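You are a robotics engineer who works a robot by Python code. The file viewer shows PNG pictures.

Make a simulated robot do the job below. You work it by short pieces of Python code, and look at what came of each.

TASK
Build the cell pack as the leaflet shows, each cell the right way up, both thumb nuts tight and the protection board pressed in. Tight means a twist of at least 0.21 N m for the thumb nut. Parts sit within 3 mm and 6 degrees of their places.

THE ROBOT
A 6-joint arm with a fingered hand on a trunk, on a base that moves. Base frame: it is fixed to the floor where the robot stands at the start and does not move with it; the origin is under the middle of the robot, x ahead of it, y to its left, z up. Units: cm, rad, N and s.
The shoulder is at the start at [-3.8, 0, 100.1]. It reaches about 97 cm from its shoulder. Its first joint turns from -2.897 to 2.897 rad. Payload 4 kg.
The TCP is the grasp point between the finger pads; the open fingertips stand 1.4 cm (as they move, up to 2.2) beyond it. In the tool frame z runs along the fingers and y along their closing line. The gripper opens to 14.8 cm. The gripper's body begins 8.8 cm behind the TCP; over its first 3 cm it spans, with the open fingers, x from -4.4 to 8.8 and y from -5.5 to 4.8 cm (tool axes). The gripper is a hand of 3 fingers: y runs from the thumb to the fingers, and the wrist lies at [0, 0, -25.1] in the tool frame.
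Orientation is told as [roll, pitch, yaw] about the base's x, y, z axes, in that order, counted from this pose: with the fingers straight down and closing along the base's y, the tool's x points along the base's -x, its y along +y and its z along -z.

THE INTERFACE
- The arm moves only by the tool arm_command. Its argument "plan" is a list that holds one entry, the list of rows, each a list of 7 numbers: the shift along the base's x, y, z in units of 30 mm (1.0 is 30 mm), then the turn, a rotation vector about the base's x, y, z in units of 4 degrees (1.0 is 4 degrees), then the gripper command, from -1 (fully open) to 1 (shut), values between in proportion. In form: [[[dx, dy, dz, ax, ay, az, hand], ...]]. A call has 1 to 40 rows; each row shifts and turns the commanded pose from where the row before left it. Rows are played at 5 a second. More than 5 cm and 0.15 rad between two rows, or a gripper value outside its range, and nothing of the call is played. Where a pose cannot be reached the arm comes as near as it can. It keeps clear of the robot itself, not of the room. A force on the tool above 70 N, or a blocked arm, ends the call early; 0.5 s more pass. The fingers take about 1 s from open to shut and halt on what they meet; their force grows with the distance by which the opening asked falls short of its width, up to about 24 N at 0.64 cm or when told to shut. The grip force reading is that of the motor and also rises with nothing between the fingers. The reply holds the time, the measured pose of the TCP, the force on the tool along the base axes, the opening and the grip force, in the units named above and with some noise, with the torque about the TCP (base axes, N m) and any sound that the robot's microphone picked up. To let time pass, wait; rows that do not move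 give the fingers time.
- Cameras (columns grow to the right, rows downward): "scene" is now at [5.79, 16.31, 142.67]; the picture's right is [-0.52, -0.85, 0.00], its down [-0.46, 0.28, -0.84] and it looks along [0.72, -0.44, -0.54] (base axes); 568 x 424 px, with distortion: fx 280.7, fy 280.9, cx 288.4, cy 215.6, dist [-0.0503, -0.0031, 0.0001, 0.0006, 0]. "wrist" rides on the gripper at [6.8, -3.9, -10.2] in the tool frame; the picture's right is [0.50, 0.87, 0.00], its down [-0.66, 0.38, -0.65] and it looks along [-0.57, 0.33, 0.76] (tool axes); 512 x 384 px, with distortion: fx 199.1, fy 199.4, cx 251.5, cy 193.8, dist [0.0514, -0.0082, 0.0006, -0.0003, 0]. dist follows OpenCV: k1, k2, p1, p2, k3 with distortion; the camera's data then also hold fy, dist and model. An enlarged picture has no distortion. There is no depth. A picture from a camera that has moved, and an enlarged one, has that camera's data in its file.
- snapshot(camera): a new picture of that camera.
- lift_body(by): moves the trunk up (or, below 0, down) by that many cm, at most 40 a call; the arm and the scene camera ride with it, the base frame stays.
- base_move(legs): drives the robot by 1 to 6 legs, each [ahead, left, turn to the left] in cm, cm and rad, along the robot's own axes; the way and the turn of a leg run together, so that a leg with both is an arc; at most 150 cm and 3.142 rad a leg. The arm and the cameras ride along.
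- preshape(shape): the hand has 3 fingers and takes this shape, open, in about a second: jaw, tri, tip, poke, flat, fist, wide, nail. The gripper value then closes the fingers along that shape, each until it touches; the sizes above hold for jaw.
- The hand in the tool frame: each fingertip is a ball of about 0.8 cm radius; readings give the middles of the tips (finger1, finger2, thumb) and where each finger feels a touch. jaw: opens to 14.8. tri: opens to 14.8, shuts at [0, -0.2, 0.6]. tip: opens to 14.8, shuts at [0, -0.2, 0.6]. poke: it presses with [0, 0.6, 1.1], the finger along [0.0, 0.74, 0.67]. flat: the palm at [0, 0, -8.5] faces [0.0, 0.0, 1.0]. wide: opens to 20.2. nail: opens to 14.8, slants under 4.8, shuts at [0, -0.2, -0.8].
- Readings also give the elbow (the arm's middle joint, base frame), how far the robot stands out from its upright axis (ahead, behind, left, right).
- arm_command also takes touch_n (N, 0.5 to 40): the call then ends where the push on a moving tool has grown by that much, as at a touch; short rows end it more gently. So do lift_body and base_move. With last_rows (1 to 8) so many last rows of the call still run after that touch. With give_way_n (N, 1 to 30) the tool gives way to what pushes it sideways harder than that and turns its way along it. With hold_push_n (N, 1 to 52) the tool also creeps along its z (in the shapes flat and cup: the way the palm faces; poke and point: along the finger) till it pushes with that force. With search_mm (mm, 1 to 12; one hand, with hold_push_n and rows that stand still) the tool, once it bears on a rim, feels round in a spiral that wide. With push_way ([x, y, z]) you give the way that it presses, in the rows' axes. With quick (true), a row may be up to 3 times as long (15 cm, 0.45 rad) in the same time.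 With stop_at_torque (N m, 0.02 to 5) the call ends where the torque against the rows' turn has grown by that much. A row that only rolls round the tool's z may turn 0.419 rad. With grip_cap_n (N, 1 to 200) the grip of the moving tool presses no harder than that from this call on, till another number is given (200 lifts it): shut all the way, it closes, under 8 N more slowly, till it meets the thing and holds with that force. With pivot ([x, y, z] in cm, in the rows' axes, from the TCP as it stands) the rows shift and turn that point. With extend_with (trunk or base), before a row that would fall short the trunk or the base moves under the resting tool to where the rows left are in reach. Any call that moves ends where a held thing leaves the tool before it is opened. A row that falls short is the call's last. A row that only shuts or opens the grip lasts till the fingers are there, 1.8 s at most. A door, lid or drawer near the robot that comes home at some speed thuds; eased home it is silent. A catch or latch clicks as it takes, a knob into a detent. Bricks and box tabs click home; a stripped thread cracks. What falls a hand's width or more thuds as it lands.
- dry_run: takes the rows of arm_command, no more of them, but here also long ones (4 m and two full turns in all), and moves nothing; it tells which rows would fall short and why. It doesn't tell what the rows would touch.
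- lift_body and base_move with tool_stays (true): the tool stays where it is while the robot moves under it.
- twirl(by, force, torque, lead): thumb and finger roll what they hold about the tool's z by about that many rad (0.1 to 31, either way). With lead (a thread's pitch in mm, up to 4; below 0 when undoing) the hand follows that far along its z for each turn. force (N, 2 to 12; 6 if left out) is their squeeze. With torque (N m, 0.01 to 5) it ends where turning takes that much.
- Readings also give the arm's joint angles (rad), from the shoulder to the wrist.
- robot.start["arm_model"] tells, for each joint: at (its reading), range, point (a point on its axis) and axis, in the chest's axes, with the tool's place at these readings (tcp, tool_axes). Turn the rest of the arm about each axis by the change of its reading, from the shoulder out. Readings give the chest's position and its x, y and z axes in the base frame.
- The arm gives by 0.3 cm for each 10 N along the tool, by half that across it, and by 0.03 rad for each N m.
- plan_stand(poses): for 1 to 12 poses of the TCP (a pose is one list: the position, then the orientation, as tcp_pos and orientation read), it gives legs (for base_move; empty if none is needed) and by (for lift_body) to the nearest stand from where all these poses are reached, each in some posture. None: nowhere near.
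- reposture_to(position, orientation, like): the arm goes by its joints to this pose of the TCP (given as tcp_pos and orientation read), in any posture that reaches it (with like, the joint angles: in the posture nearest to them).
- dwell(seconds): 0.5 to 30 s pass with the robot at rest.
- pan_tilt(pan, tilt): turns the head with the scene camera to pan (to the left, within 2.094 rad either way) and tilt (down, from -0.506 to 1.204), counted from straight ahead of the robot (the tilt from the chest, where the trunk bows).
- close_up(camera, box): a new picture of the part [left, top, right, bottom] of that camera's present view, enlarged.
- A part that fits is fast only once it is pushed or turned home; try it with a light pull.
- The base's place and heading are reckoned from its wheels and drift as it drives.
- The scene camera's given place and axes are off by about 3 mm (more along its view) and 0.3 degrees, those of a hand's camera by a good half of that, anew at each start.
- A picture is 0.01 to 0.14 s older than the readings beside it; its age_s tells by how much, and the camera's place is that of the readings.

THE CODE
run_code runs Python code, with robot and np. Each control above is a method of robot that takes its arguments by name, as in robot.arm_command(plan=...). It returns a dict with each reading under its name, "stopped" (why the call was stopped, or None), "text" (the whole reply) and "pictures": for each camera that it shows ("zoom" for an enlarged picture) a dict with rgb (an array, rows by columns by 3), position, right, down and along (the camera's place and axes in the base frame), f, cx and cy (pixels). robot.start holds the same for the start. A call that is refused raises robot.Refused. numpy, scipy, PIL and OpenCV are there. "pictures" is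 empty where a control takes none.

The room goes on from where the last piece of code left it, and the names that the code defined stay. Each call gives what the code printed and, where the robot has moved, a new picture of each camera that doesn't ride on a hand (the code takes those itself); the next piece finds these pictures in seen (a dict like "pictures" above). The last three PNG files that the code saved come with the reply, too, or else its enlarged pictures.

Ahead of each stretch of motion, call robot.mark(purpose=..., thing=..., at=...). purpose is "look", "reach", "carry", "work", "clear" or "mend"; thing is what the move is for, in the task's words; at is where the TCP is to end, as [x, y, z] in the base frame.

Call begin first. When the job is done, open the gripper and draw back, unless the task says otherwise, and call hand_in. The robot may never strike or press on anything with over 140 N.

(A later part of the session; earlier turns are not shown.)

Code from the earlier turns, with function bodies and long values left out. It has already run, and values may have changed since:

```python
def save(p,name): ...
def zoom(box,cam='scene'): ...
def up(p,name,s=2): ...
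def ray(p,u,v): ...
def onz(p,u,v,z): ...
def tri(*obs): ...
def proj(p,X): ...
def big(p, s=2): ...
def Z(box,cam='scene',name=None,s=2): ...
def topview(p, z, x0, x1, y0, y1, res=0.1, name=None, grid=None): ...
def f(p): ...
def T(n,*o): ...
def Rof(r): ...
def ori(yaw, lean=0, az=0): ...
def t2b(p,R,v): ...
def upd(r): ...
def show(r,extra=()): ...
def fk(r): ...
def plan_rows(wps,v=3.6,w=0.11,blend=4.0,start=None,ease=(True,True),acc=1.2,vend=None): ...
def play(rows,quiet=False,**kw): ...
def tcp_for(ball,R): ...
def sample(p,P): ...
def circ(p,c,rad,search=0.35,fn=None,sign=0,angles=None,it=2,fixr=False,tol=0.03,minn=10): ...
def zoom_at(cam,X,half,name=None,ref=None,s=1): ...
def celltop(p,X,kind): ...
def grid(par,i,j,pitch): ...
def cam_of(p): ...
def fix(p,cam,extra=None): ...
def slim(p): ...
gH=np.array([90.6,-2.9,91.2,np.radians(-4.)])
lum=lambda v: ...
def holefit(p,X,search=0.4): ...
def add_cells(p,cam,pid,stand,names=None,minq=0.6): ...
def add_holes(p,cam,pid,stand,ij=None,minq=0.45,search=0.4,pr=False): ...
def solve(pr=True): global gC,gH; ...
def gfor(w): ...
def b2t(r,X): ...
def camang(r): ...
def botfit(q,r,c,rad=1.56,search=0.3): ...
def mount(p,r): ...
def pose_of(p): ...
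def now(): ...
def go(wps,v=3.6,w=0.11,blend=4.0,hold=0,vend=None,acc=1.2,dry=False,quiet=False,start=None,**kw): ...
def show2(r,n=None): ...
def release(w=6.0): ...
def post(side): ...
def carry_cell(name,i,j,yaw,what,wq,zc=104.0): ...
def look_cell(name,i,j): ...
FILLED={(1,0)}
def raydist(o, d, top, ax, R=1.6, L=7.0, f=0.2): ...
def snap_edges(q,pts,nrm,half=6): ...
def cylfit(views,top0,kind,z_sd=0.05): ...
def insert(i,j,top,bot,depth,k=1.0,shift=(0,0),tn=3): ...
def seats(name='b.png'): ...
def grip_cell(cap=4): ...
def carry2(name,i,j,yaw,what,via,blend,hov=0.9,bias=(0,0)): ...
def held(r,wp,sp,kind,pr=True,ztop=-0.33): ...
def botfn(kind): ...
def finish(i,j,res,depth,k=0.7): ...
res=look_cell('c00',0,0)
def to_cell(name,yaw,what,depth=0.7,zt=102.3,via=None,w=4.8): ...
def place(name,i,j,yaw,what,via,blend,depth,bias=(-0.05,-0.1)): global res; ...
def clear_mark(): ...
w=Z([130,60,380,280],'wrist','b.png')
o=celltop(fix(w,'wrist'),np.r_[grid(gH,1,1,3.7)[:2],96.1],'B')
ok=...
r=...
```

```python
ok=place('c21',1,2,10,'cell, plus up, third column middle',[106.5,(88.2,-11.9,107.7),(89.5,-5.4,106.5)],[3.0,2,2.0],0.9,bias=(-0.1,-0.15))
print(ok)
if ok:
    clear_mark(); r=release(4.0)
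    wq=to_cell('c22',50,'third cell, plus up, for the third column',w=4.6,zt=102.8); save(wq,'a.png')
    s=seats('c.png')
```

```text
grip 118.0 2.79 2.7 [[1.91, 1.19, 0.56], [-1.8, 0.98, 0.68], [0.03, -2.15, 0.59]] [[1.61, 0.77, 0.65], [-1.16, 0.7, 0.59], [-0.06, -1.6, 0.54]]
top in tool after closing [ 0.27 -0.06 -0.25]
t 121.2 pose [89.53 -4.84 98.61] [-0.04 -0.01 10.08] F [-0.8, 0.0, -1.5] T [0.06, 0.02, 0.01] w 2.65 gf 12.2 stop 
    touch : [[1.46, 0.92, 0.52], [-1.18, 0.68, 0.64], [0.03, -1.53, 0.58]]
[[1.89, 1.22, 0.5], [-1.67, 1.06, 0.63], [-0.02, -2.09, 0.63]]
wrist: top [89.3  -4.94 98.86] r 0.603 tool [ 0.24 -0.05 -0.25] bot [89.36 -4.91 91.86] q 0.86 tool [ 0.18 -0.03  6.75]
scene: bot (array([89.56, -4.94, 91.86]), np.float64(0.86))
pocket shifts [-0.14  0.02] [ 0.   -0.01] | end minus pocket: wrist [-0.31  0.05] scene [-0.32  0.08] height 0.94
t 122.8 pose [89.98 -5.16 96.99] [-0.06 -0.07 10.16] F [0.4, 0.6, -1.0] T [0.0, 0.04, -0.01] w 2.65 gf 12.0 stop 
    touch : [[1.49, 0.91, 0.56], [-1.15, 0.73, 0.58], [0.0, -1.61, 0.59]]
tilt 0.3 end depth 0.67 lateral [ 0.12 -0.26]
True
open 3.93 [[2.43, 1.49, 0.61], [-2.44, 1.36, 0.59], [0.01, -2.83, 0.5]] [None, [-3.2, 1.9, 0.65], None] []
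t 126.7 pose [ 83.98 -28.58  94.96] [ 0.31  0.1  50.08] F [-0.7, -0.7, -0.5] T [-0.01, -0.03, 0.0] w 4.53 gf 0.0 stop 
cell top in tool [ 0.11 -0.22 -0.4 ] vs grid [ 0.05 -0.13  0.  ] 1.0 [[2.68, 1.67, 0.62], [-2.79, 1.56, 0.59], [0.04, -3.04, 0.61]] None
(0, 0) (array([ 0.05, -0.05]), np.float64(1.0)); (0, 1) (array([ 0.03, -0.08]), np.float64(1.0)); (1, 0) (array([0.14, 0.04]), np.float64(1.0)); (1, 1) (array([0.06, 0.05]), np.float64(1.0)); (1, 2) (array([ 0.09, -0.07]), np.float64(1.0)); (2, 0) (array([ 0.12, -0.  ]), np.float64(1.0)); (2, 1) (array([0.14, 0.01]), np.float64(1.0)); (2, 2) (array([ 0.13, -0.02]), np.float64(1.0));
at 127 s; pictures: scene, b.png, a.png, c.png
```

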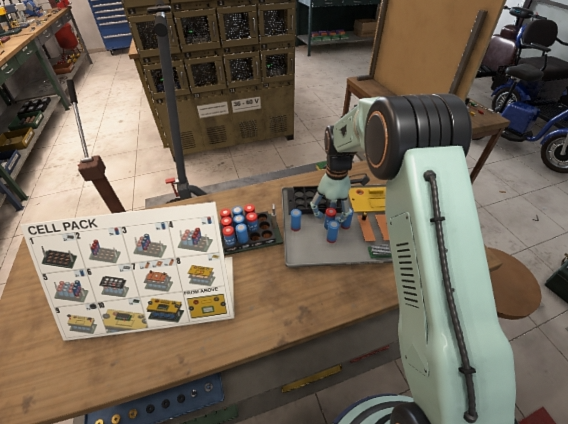

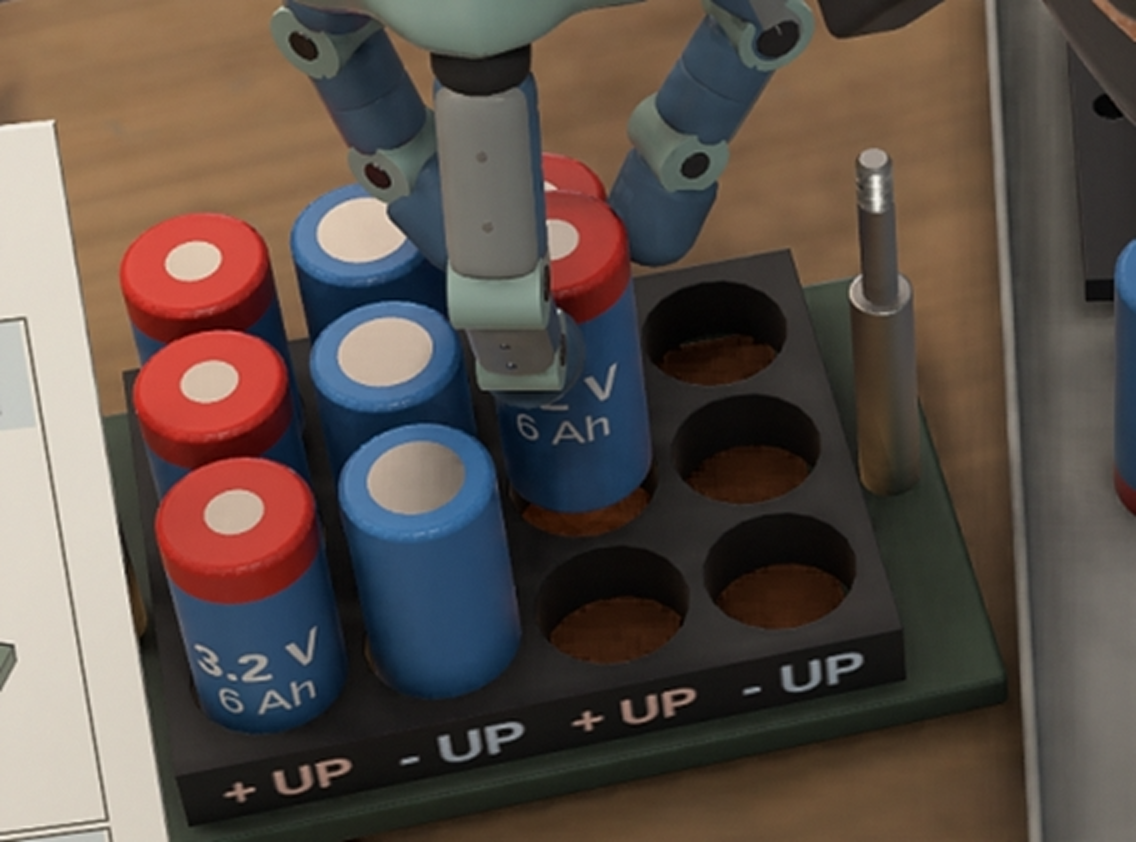

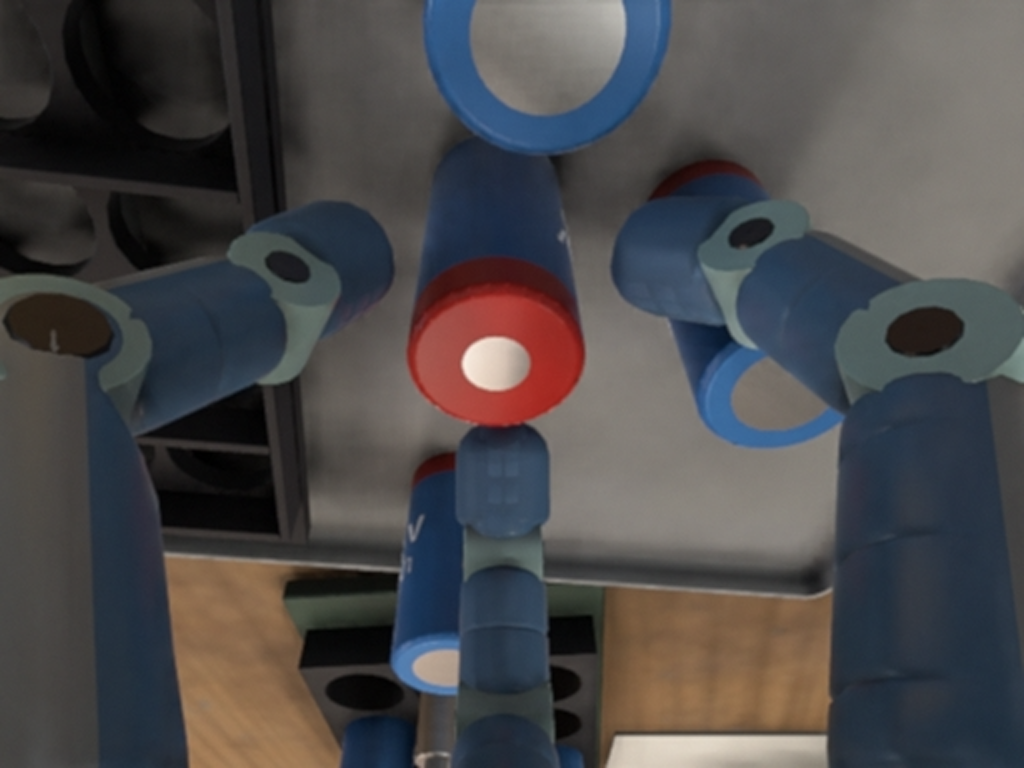

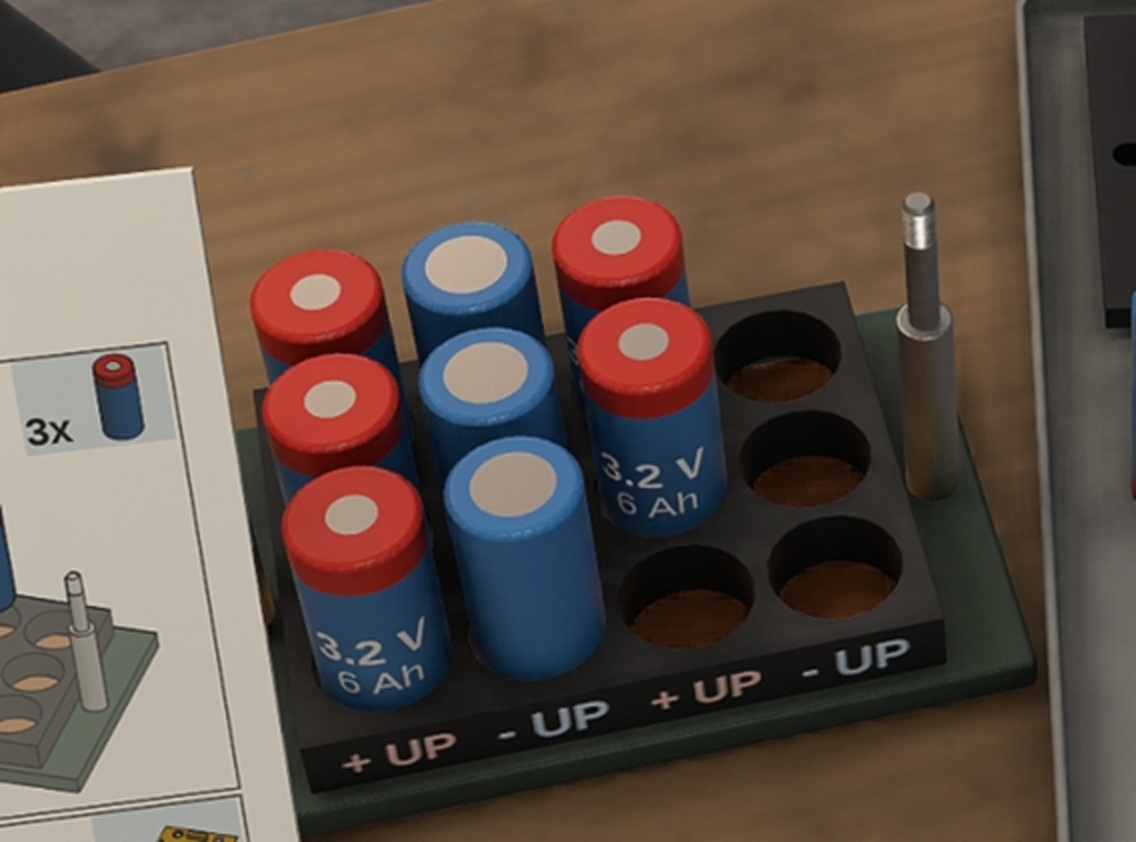

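```python
ok=place('c22',0,2,10,'cell, plus up, third column front',[104.8,(84.3,-10.5,104.6),(85.7,-5.3,103.0)],[2.5,2.5,1.5],0.95,bias=(-0.05,-0.15))
print(ok)
if ok:
    clear_mark(); r=release(4.0)
    wq=to_cell('c20',10,'first cell, minus up, for the fourth column',w=4.6,zt=103.3,via=[[86.7,-13,102.6]]); save(wq,'a.png')
    s=seats('c.png')
```

```text
grip 128.0 2.77 2.8 [[1.94, 1.22, 0.66], [-1.8, 1.14, 0.56], [0.02, -2.2, 0.56]] [[1.4, 0.81, 0.6], [-1.25, 0.78, 0.62], [0.07, -1.55, 0.65]]
top in tool after closing [ 0.09 -0.07 -0.36]
t 131.2 pose [86.05 -4.58 98.63] [0.02 0.18 9.97] F [0.0, 0.0, -1.2] T [-0.01, -0.02, 0.01] w 2.76 gf 11.8 stop 
    touch : [[1.45, 0.81, 0.57], [-1.3, 0.79, 0.46], [0.13, -1.54, 0.62]]
[[1.78, 1.1, 0.58], [-1.81, 0.98, 0.53], [0.03, -2.08, 0.53]]
wrist: top [85.98 -4.66 98.99] r 0.613 tool [ 0.09 -0.07 -0.36] bot [86.02 -4.7  91.99] q 0.88 tool [ 0.03 -0.11  6.64]
scene: bot (array([86.  , -4.74, 91.99]), np.float64(0.81))
pocket shifts [0.03 0.07] [-0.   -0.02] | end minus pocket: wrist [-0.14 -0.14] scene [-0.19 -0.05] height 1.07
t 132.6 pose [86.21 -4.64 96.59] [-0.02  0.27 10.01] F [-1.1, 0.1, -1.9] T [-0.03, 0.04, 0.01] w 2.76 gf 11.9 stop 
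    touch : [[1.38, 0.75, 0.63], [-1.31, 0.83, 0.47], [0.14, -1.65, 0.6]]
tilt 0.5 end depth 0.98 lateral [-0.   -0.12]
True
open 4.01 [[2.37, 1.35, 0.63], [-2.33, 1.36, 0.54], [-0.07, -2.78, 0.6]] [None, [-3.61, 2.12, 0.28], None] []
t 136.7 pose [ 87.22 -18.06  94.95] [ 0.03  0.12 10.08] F [-0.8, -0.6, 0.3] T [0.0, -0.01, 0.01] w 4.48 gf 0.0 stop 
cell top in tool [ 0.17 -0.18 -0.41] vs grid [-0.14  0.09  0.  ] 1.0 [[2.73, 1.53, 0.61], [-2.71, 1.56, 0.55], [0.0, -3.1, 0.58]] None
(0, 0) (array([ 0.05, -0.05]), np.float64(1.0)); (0, 1) (array([ 0.03, -0.07]), np.float64(1.0)); (0, 2) (array([0.11, 0.  ]), np.float64(1.0)); (1, 0) (array([0.14, 0.04]), np.float64(1.0)); (1, 1) (array([ 0.06, -0.01]), np.float64(1.0)); (1, 2) (array([ 0.1 , -0.07]), np.float64(1.0)); (2, 0) (array([0.12, 0.01]), np.float64(1.0)); (2, 1) (array([0.14, 0.01]), np.float64(1.0)); (2, 2) (array([ 0.13, -0.01]), np.float64(1.0));
at 137 s; pictures: scene, b.png, a.png, c.png
```

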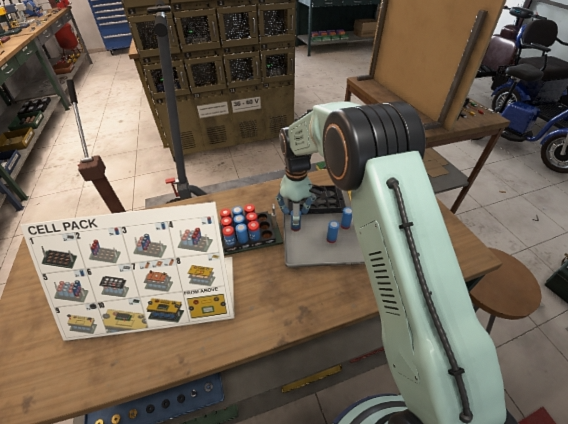

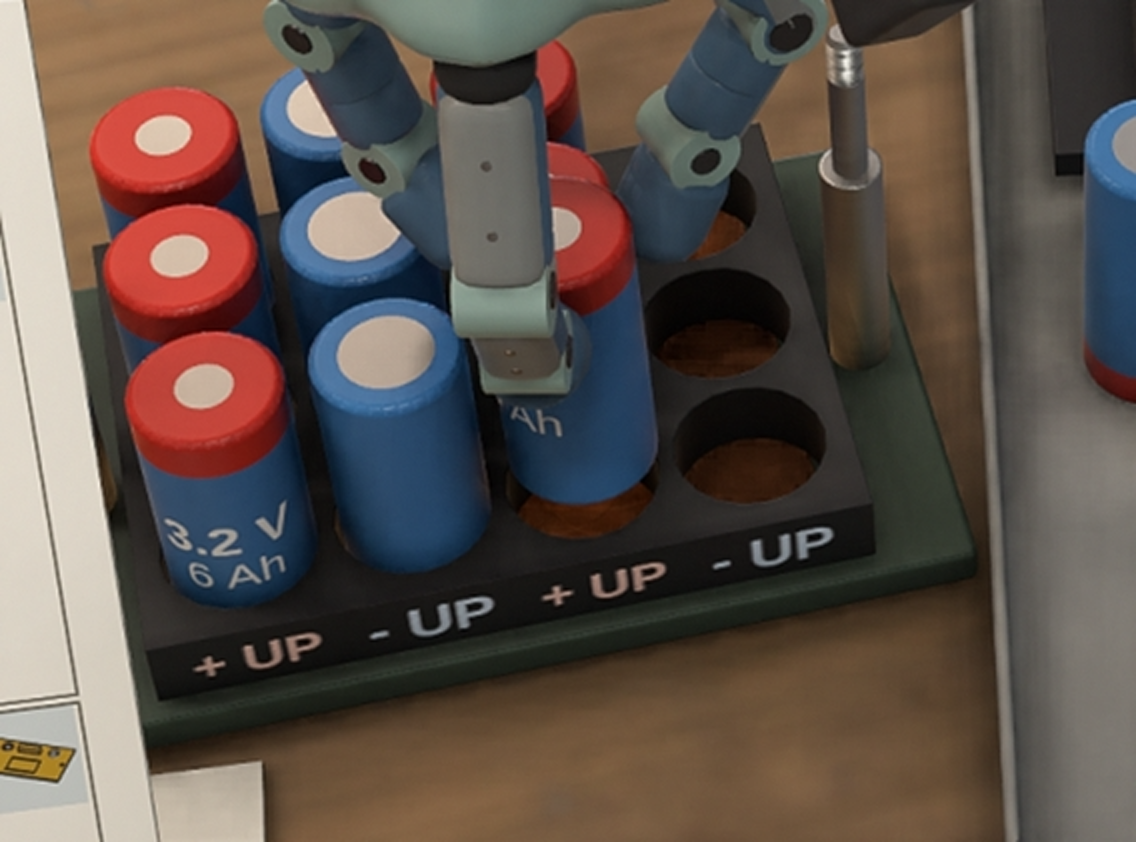

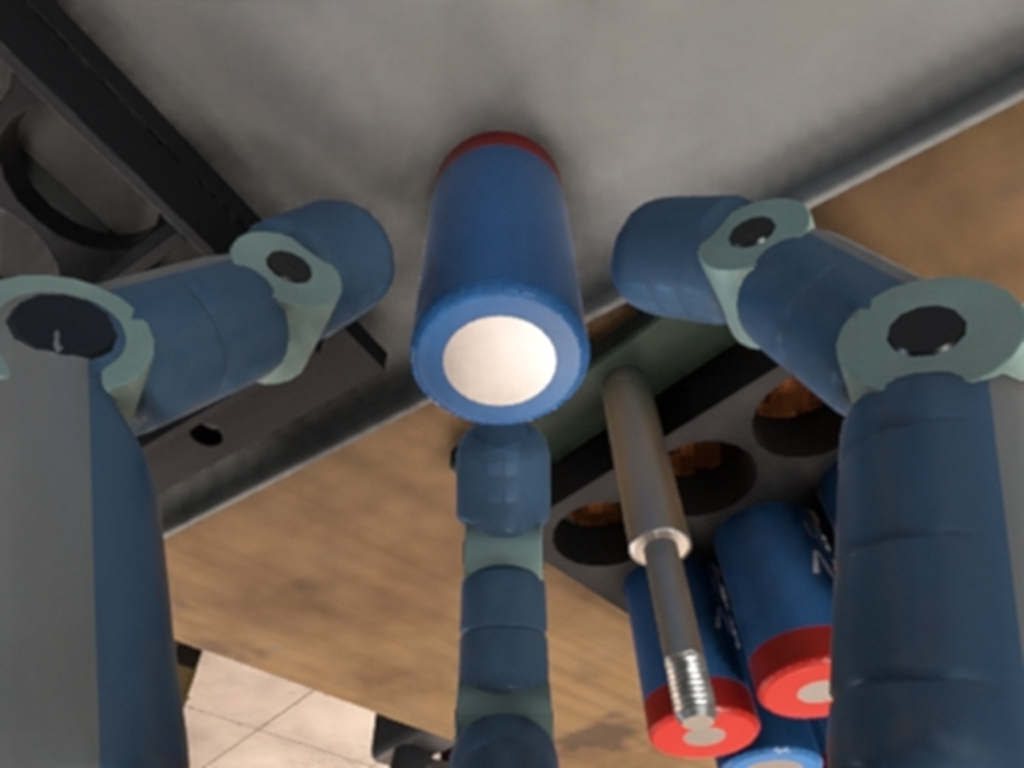

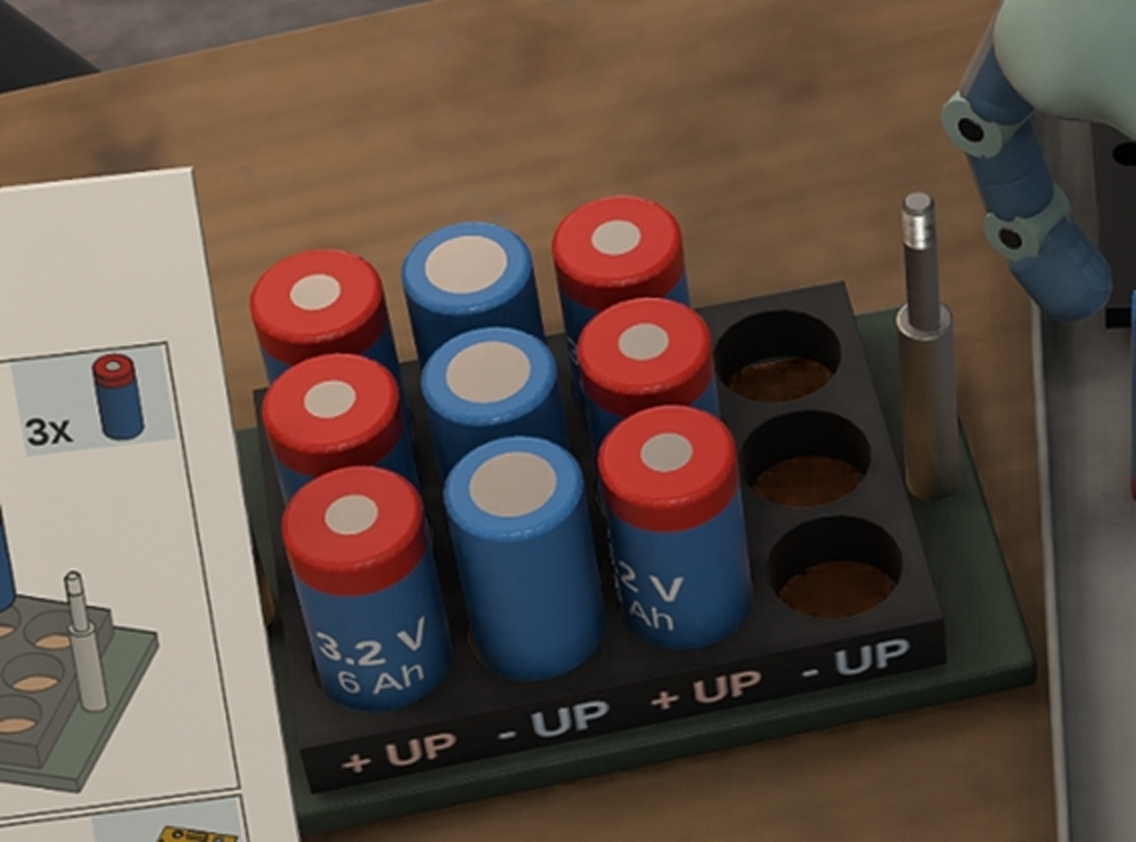

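```python
ok=place('c20',2,3,10,'cell, minus up, fourth column back',[103.5,(93.4,-14.8,103.2),(93.1,-9.6,102.8)],[2.5,2.2,1.6],1.5,bias=(0,-0.15))
print(ok)
if ok:
    clear_mark(); r=release(4.2)
    wq=to_cell('c12',36,'second cell, minus up, for the fourth column',w=4.7,zt=103.5,depth=0.5,via=[[88,-16,103.0]]); save(wq,'a.png')
    s=seats('c.png')
```

```text
grip 138.1 2.64 3.5 [[1.82, 1.18, 0.56], [-1.82, 1.11, 0.66], [0.04, -2.27, 0.57]] [[1.51, 0.84, 0.66], [-1.28, 0.8, 0.59], [0.0, -1.63, 0.55]]
top in tool after closing [ 0.13 -0.02 -0.4 ]
t 140.8 pose [93.31 -9.24 98.41] [ 0.    0.04 10.02] F [0.6, -0.6, -1.9] T [-0.02, 0.01, -0.01] w 2.63 gf 12.3 stop 
    touch : [[1.53, 0.79, 0.62], [-1.28, 0.66, 0.48], [0.17, -1.61, 0.61]]
[[1.9, 1.08, 0.66], [-1.66, 0.97, 0.56], [0.06, -2.03, 0.6]]
wrist: top [93.18 -9.33 98.81] r 1.02 tool [ 0.14 -0.07 -0.4 ] bot [93.36 -9.27 91.81] q 0.84 tool [-0.04 -0.03  6.6 ]
scene: bot (array([93.34, -9.33, 91.81]), np.float64(0.82))
pocket shifts [0. 0.] [-0.01 -0.02] | end minus pocket: wrist [ 0.21 -0.28] scene [ 0.13 -0.26] height 0.89
t 142.4 pose [93.25 -8.71 96.08] [-0.1   0.81  9.6 ] F [0.2, -0.9, -1.5] T [-0.02, -0.01, -0.02] w 2.63 gf 11.8 stop 
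    touch : [[1.46, 0.83, 0.59], [-1.27, 0.73, 0.5], [0.09, -1.63, 0.55]]
tilt 1.2 end depth 1.44 lateral [0.02 0.24]
True
open 4.25 [[2.68, 1.48, 0.52], [-2.47, 1.44, 0.54], [-0.02, -2.91, 0.62]] None []
t 146.7 pose [ 78.68 -27.21  95.4 ] [ 0.03  0.22 36.29] F [-0.2, -0.2, 0.1] T [-0.01, -0.02, 0.03] w 4.59 gf 0.0 stop 
cell top in tool [-0.25 -0.05  0.04] vs grid [ 0.02 -0.02  0.  ] 1.0 [[2.74, 1.55, 0.59], [-2.69, 1.62, 0.6], [-0.05, -3.11, 0.59]] None
(0, 0) (array([ 0.05, -0.05]), np.float64(1.0)); (0, 1) (array([ 0.03, -0.07]), np.float64(1.0)); (0, 2) (array([ 0.11, -0.  ]), np.float64(1.0)); (1, 0) (array([0.13, 0.04]), np.float64(1.0)); (1, 1) (array([ 0.05, -0.01]), np.float64(1.0)); (1, 2) (array([ 0.09, -0.07]), np.float64(1.0)); (2, 0) (array([0.11, 0.  ]), np.float64(1.0)); (2, 1) (array([0.13, 0.01]), np.float64(1.0)); (2, 2) (array([ 0.12, -0.02]), np.float64(1.0)); (2, 3) (array([0.1 , 0.02]), np.float64(1.0));
at 147 s; pictures: scene, b.png, a.png, c.png
```

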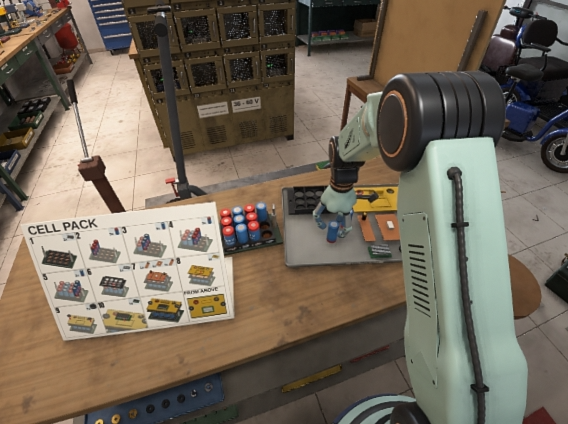

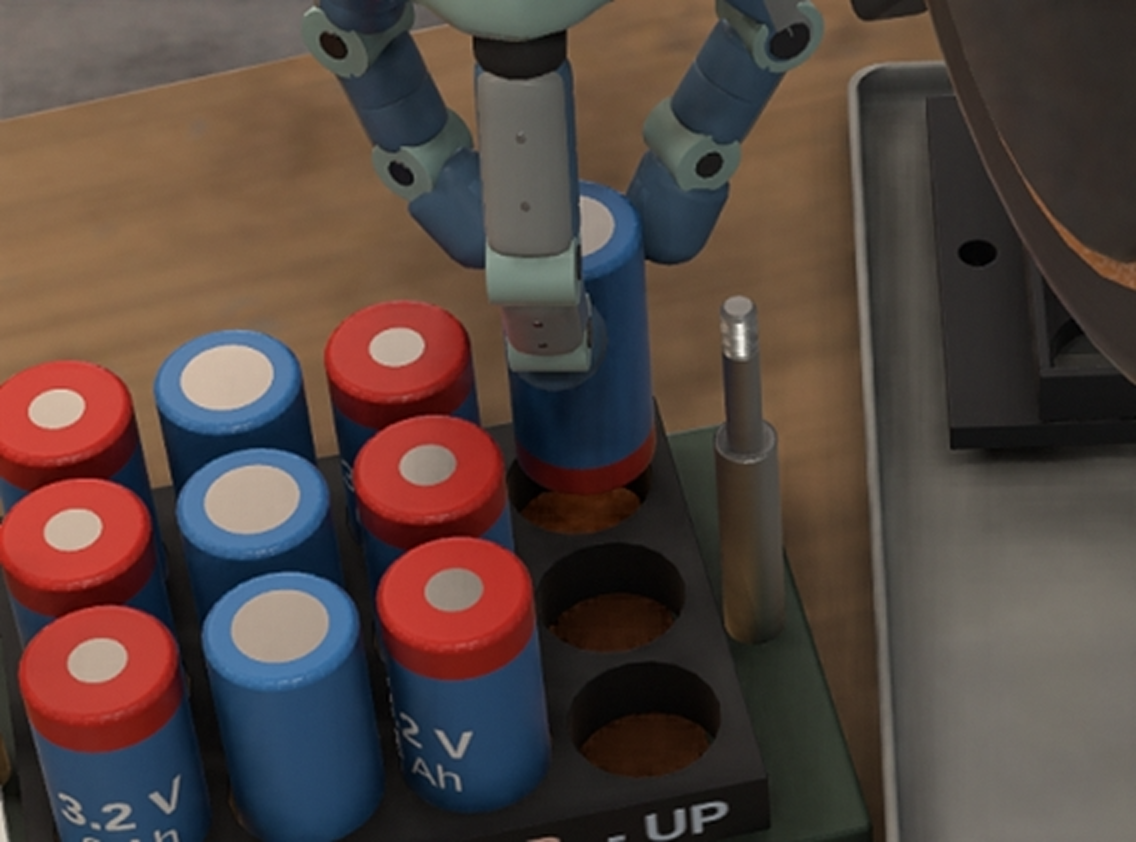

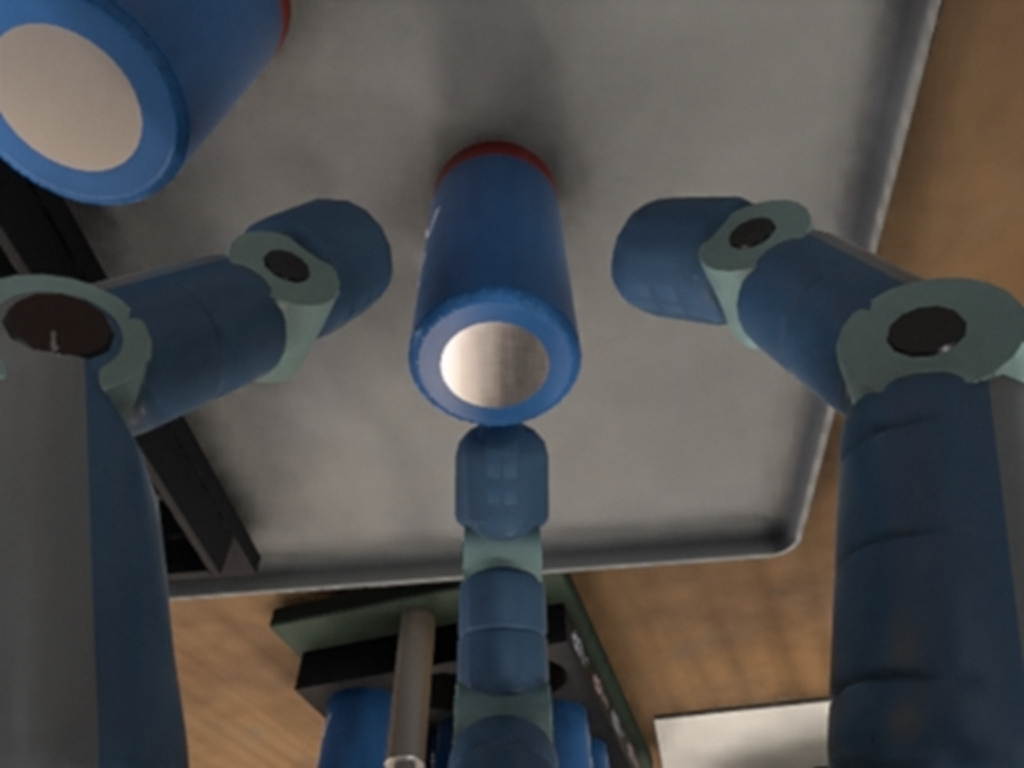

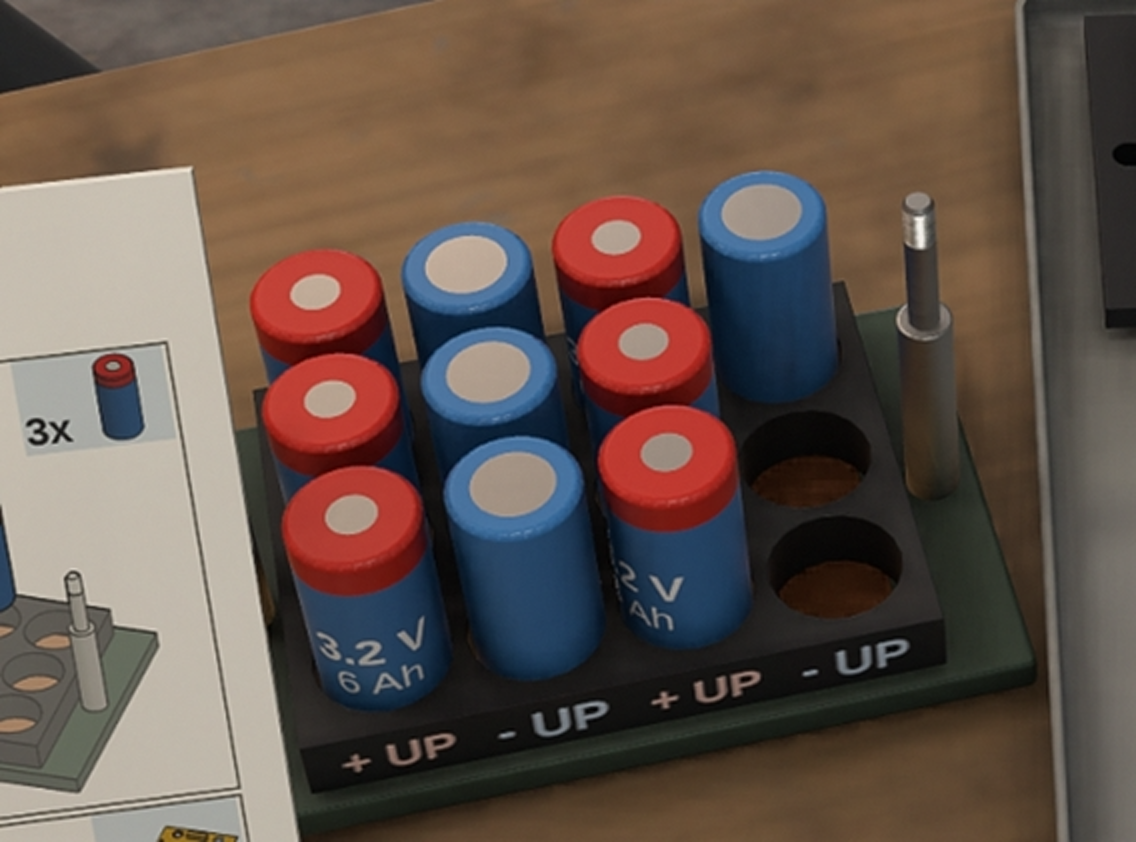

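```python
ok=place('c12',1,3,36,'cell, minus up, fourth column middle',[105.0,(84.6,-8.6,105.0),(89.2,-8.65,104.6)],[2.5,2.0,1.6],0.7,bias=(-0.1,0.0))
print(ok)
w=Z([130,60,380,280],'wrist','c.png')
```

```text
grip 148.2 2.75 2.7 [[1.82, 1.06, 0.63], [-2.06, 1.2, 0.62], [-0.03, -2.19, 0.67]] [[1.18, 0.94, 0.64], [-1.54, 1.02, 0.58], [-0.1, -1.58, 0.59]]
top in tool after closing [-0.24  0.01  0.08]
t 151.6 pose [89.11 -8.52 98.71] [-0.04 -0.09 35.9 ] F [-0.5, -0.1, -0.8] T [0.02, 0.02, -0.03] w 2.77 gf 11.7 stop 
    touch : [[1.23, 0.86, 0.58], [-1.49, 0.92, 0.62], [0.05, -1.55, 0.48]]
[[1.71, 0.97, 0.61], [-2.0, 1.23, 0.57], [-0.01, -2.16, 0.54]]
wrist: top [89.31 -8.33 98.62] r 1.009 tool [-0.28  0.04  0.08] bot [89.25 -8.31 91.62] q 0.75 tool [-0.23  0.09  7.08]
scene: bot (array([89.53, -8.53, 91.62]), np.float64(0.95))
pocket shifts [0. 0.] [-0.01 -0.01] | end minus pocket: wrist [-0.2   0.33] scene [0.01 0.18] height 0.7
CHECK
False
at 152 s; pictures: scene, b.png, a.png, c.png
```

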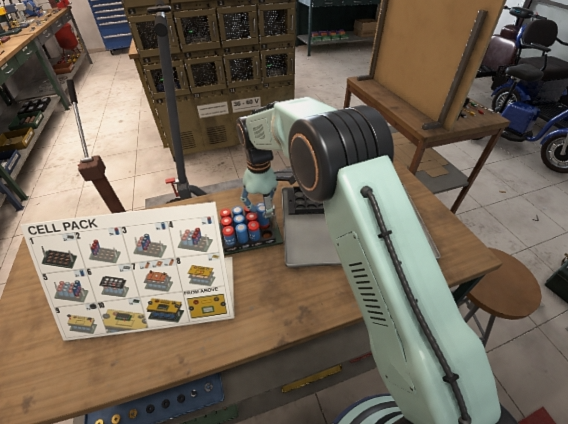

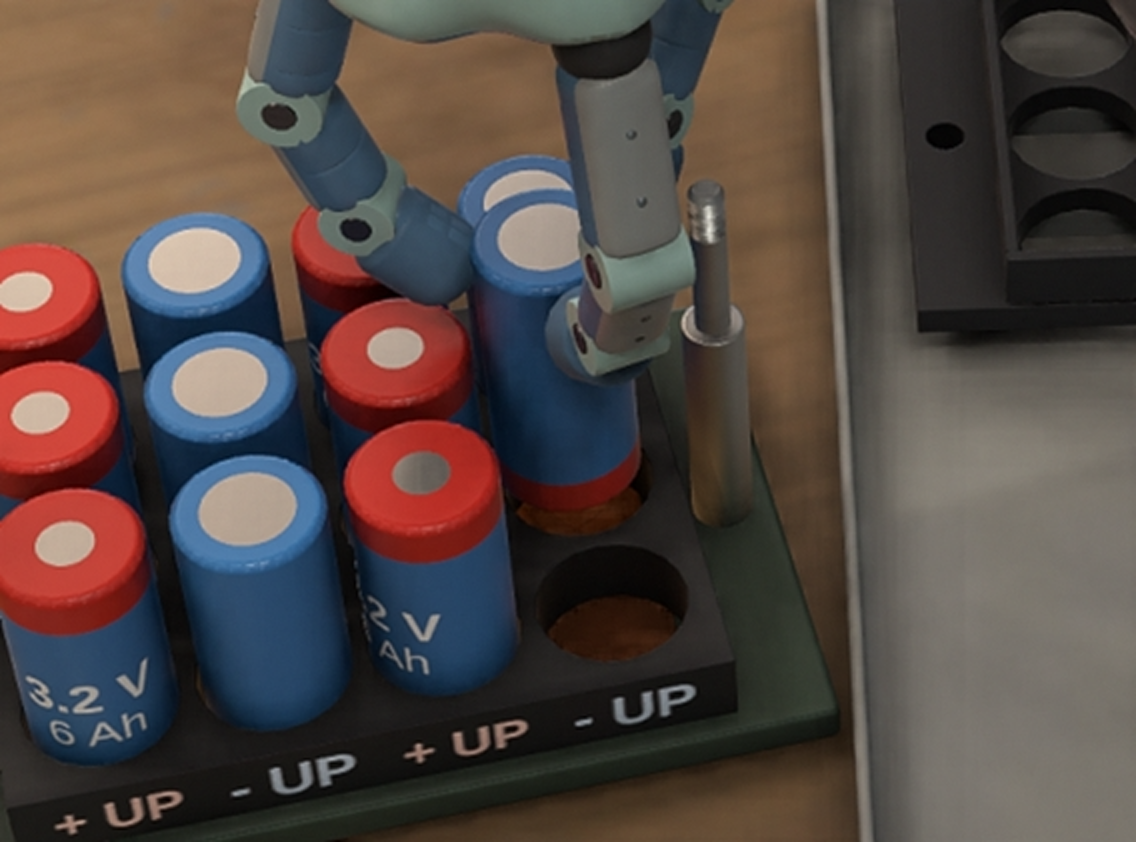

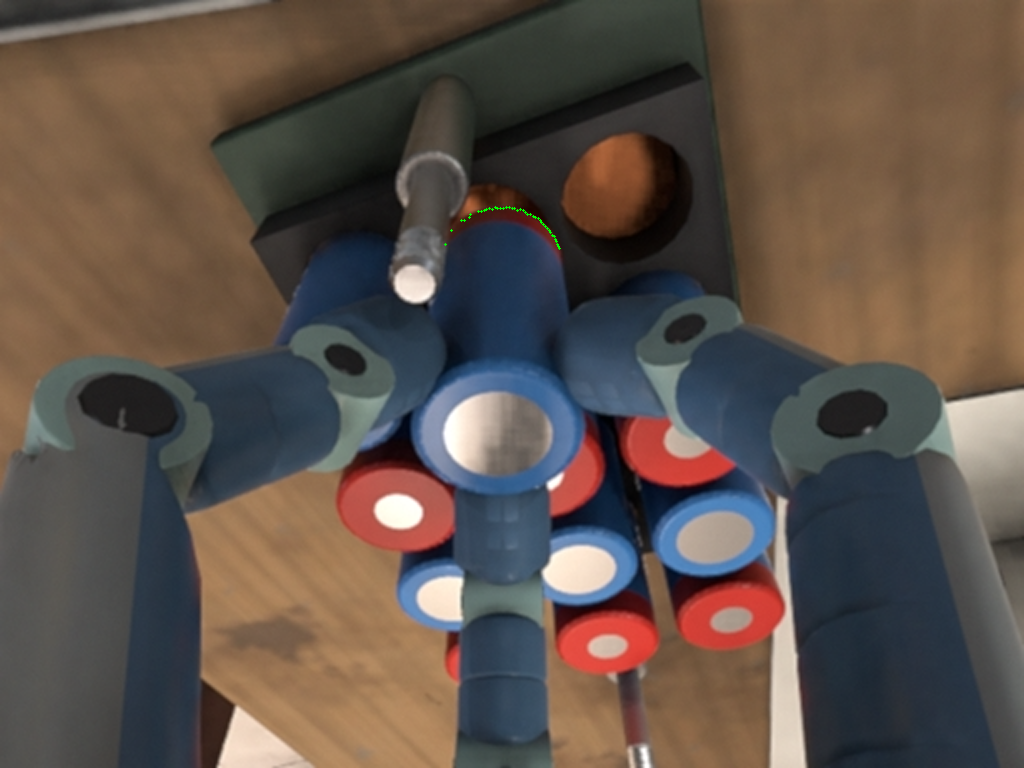

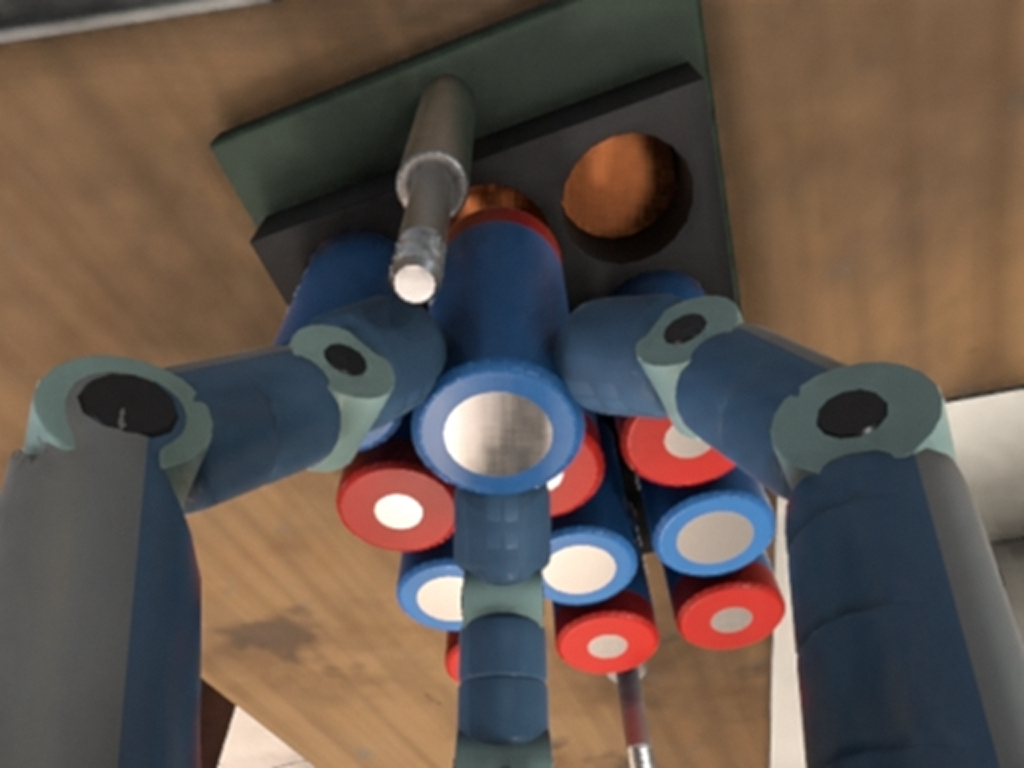

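```python
dw,ds,h,wq_,sq_=res
Xh=grid(gH,0,3,3.7); o=holefit(fix(wq_,'wrist'),Xh,0.35); print(o[0]-Xh,o[1],o[2])
dw2=dw-(o[0]-Xh)[:2]; print(dw2,ds)
if np.linalg.norm(dw2-ds)<0.24:
    dep=finish(1,3,(dw2,ds,h,wq_,sq_),0.75)
w=Z([130,60,380,280],'wrist','c.png')
```

```text
[-0.02 -0.07  0.  ] 1.6835478731837912 0.7777777777777778
[-0.18  0.4 ] [0.01 0.18]
at 152 s; pictures: c.png
```

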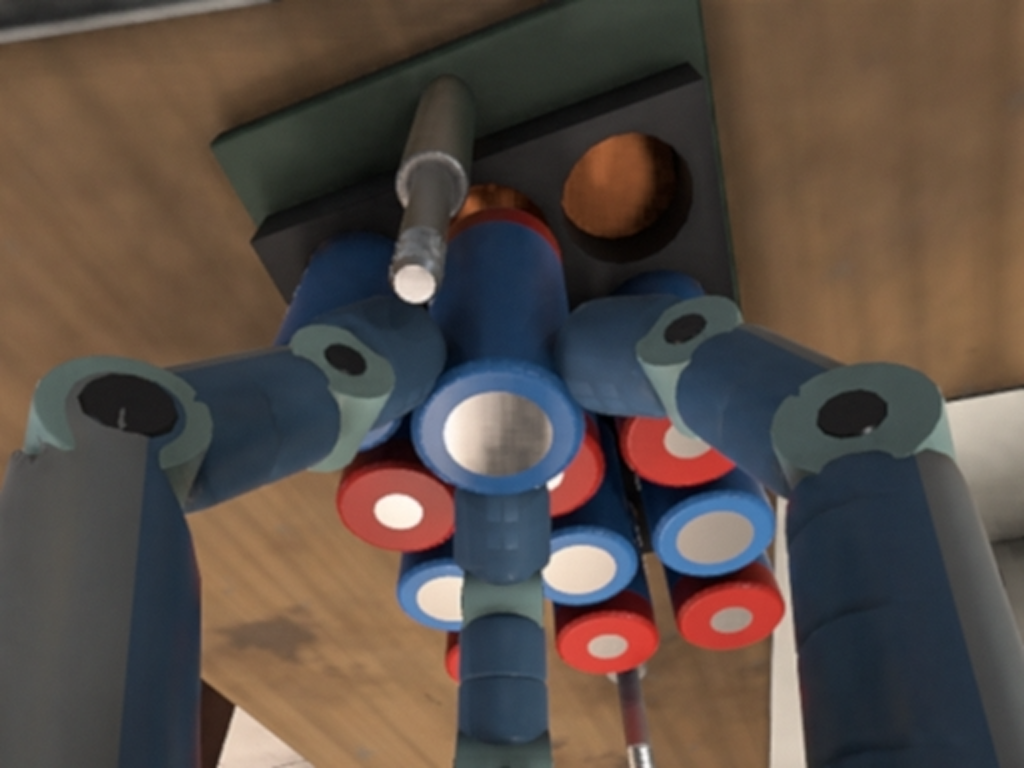

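```python
qw=fix(wq_,'wrist');qs=fix(sq_,'scene')
for (i,j) in [(2,2),(1,1),(1,0),(0,1),(0,0)]:
    X=np.r_[grid(gH,i,j,3.7)[:2],96.1]; k='R' if j%2==0 else 'B'
    a=celltop(qw,X,k);b=celltop(qs,X,k)
    if a and b: print((i,j),a[0]-X,round(a[1],3),b[0]-X,round(b[1],3),tri((qw,*proj(qw,a[0])[0]),(qs,*proj(qs,b[0])[0])))
print(tri((qw,*proj(qw,h['bot'])[0]),(qs,*proj(qs,h['sbot'])[0])),grid(gH,1,3,3.7))
print('block corners',onz(qw,702,80,gH[2]),onz(qs,735,661,gH[2]),onz(qw,252,240,gH[2]))
print('stud',tri((qw,413,284),(qs,706,189)),post(-1))
```

```text
(2, 2) [-0.    0.05  0.  ] 0.59 [0.13 0.22 0.  ] 0.657 (array([93.59, -5.15, 96.  ]), [0.06801235337334992, 0.06801235337335532])
(1, 1) [-0.1   0.03  0.  ] 1.008 [ 0.01 -0.01  0.  ] 1.003 (array([90.02, -1.32, 96.16]), [0.023470712824767884, 0.023470712824771044])
(1, 0) [-0.01  0.05  0.  ] 0.607 [0.09 0.04 0.  ] 0.602 (array([90.47,  2.41, 96.14]), [0.026992215119223922, 0.026992215119218534])
(0, 1) [-0.1  -0.06  0.  ] 1.0 [-0.01 -0.08  0.  ] 1.002 (array([86.35, -1.05, 96.14]), [0.020240648687676062, 0.02024064868767654])
(0, 0) [-0.09 -0.06  0.  ] 0.607 [ 0.   -0.05  0.  ] 0.603 (array([86.71,  2.66, 96.13]), [0.026795741118157267, 0.026795741118159445])
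(array([89.19, -8.46, 91.99]), [0.007953574979992294, 0.007953574979986142]) [89.43 -8.68 90.92]
block corners [ 83.29 -10.32  90.92] [ 83.21 -10.35  90.92] [ 95.05 -11.42  90.92]
stud (array([ 89.06, -11.91,  99.22]), [0.020305410453185704, 0.020305410453167118]) [ 89.14 -11.86]
at 152 s; pictures: none, as the robot has not moved
```

```python
Hh=grid(gH,1,3,3.7); bot=np.r_[Hh[:2]+[-0.15,0.23],91.8]
dep=insert(1,3,bot+[0.05,0,7],bot,0.65,k=0.5)
w=Z([130,60,380,280],'wrist','c.png'); s=zoom_at('scene',Hh+[0,0,2.5],40,'b.png',None,2)
```

```text
t 153.3 pose [89.46 -8.8  97.53] [-0.28 -0.3  35.77] F [-0.5, 1.2, -1.9] T [-0.01, 0.04, -0.03] w 2.76 gf 12.1 stop stopped in row 5: the force on the tool changed by as much as was asked; the commanded pos
    touch : [[1.23, 0.78, 0.57], [-1.5, 0.97, 0.61], [-0.02, -1.63, 0.56]]
tilt 0.4 end depth 0.3 lateral [ 0.23 -0.05]
at 153 s; pictures: scene, c.png, b.png
```

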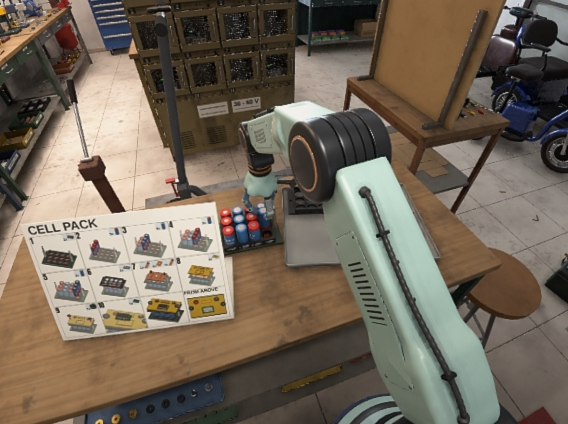

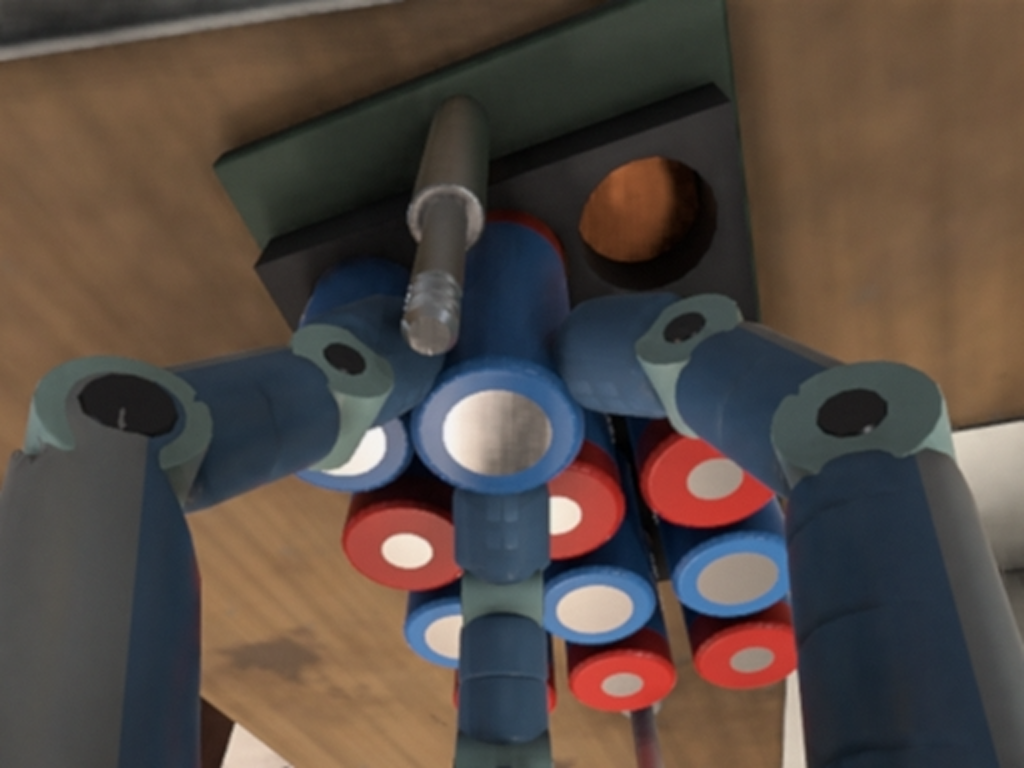

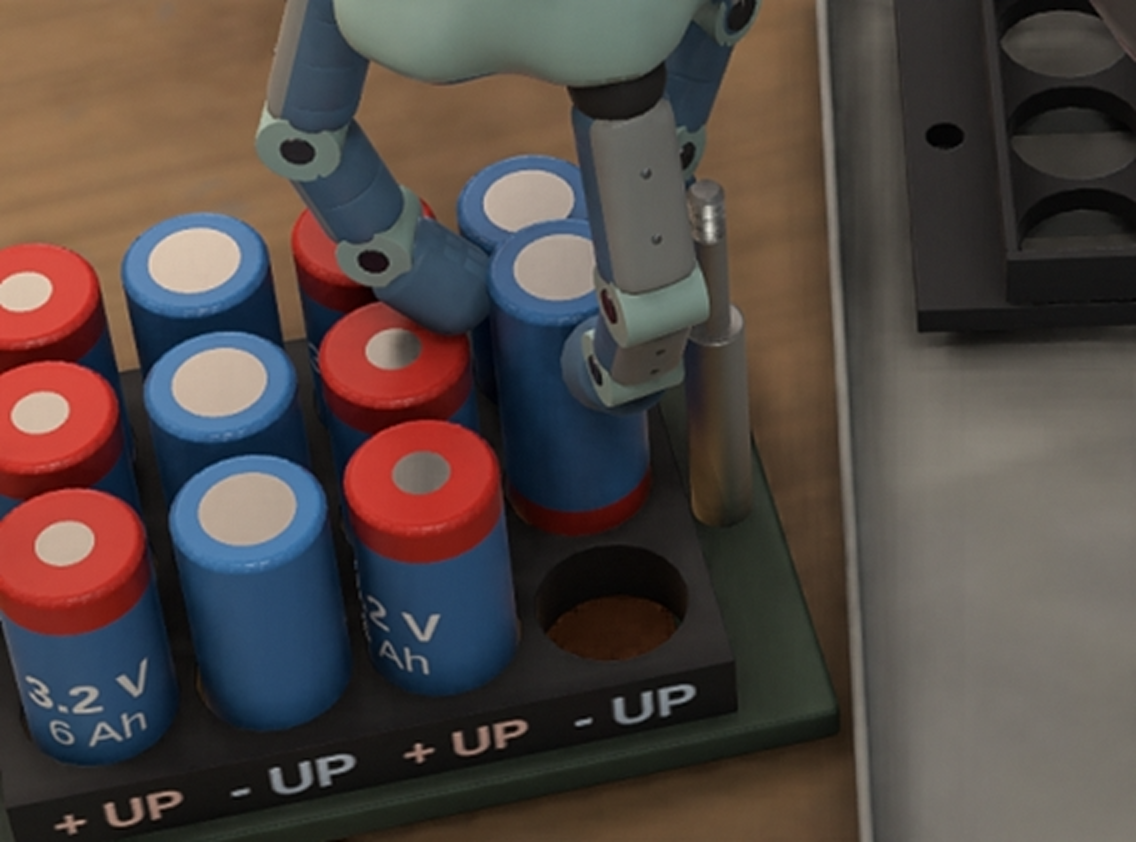

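```python
r=play([[-0.05/3,0.04/3,-0.22/3,0,0,0,1.0],[-0.05/3,0.04/3,-0.22/3,0,0,0,1.0]],quiet=True,touch_n=4); show2(r)
n=now(); print(97.53-n['tcp_pos'][2])
if not r['stopped'] and 97.53-n['tcp_pos'][2]>0.2:
    FILLED.add((1,3)); clear_mark(); r=release(3.9)
    w=Z([130,60,380,280],'wrist','c.png'); s=zoom_at('scene',Hh+[0,0,2.5],40,'b.png',None,2)
```

```text
t 154.5 pose [89.33 -8.88 97.37] [-0.39 -0.4  35.77] F [-0.1, -0.7, 0.4] T [0.03, 0.0, -0.07] w 2.77 gf 12.0 stop stopped in row 2: the force on the tool changed by as much as was asked; the commanded pos
    touch : [[1.16, 0.82, 0.6], [-1.61, 1.04, 0.63], [-0.03, -1.59, 0.65]]
0.159440222049696
at 154 s; pictures: scene
```

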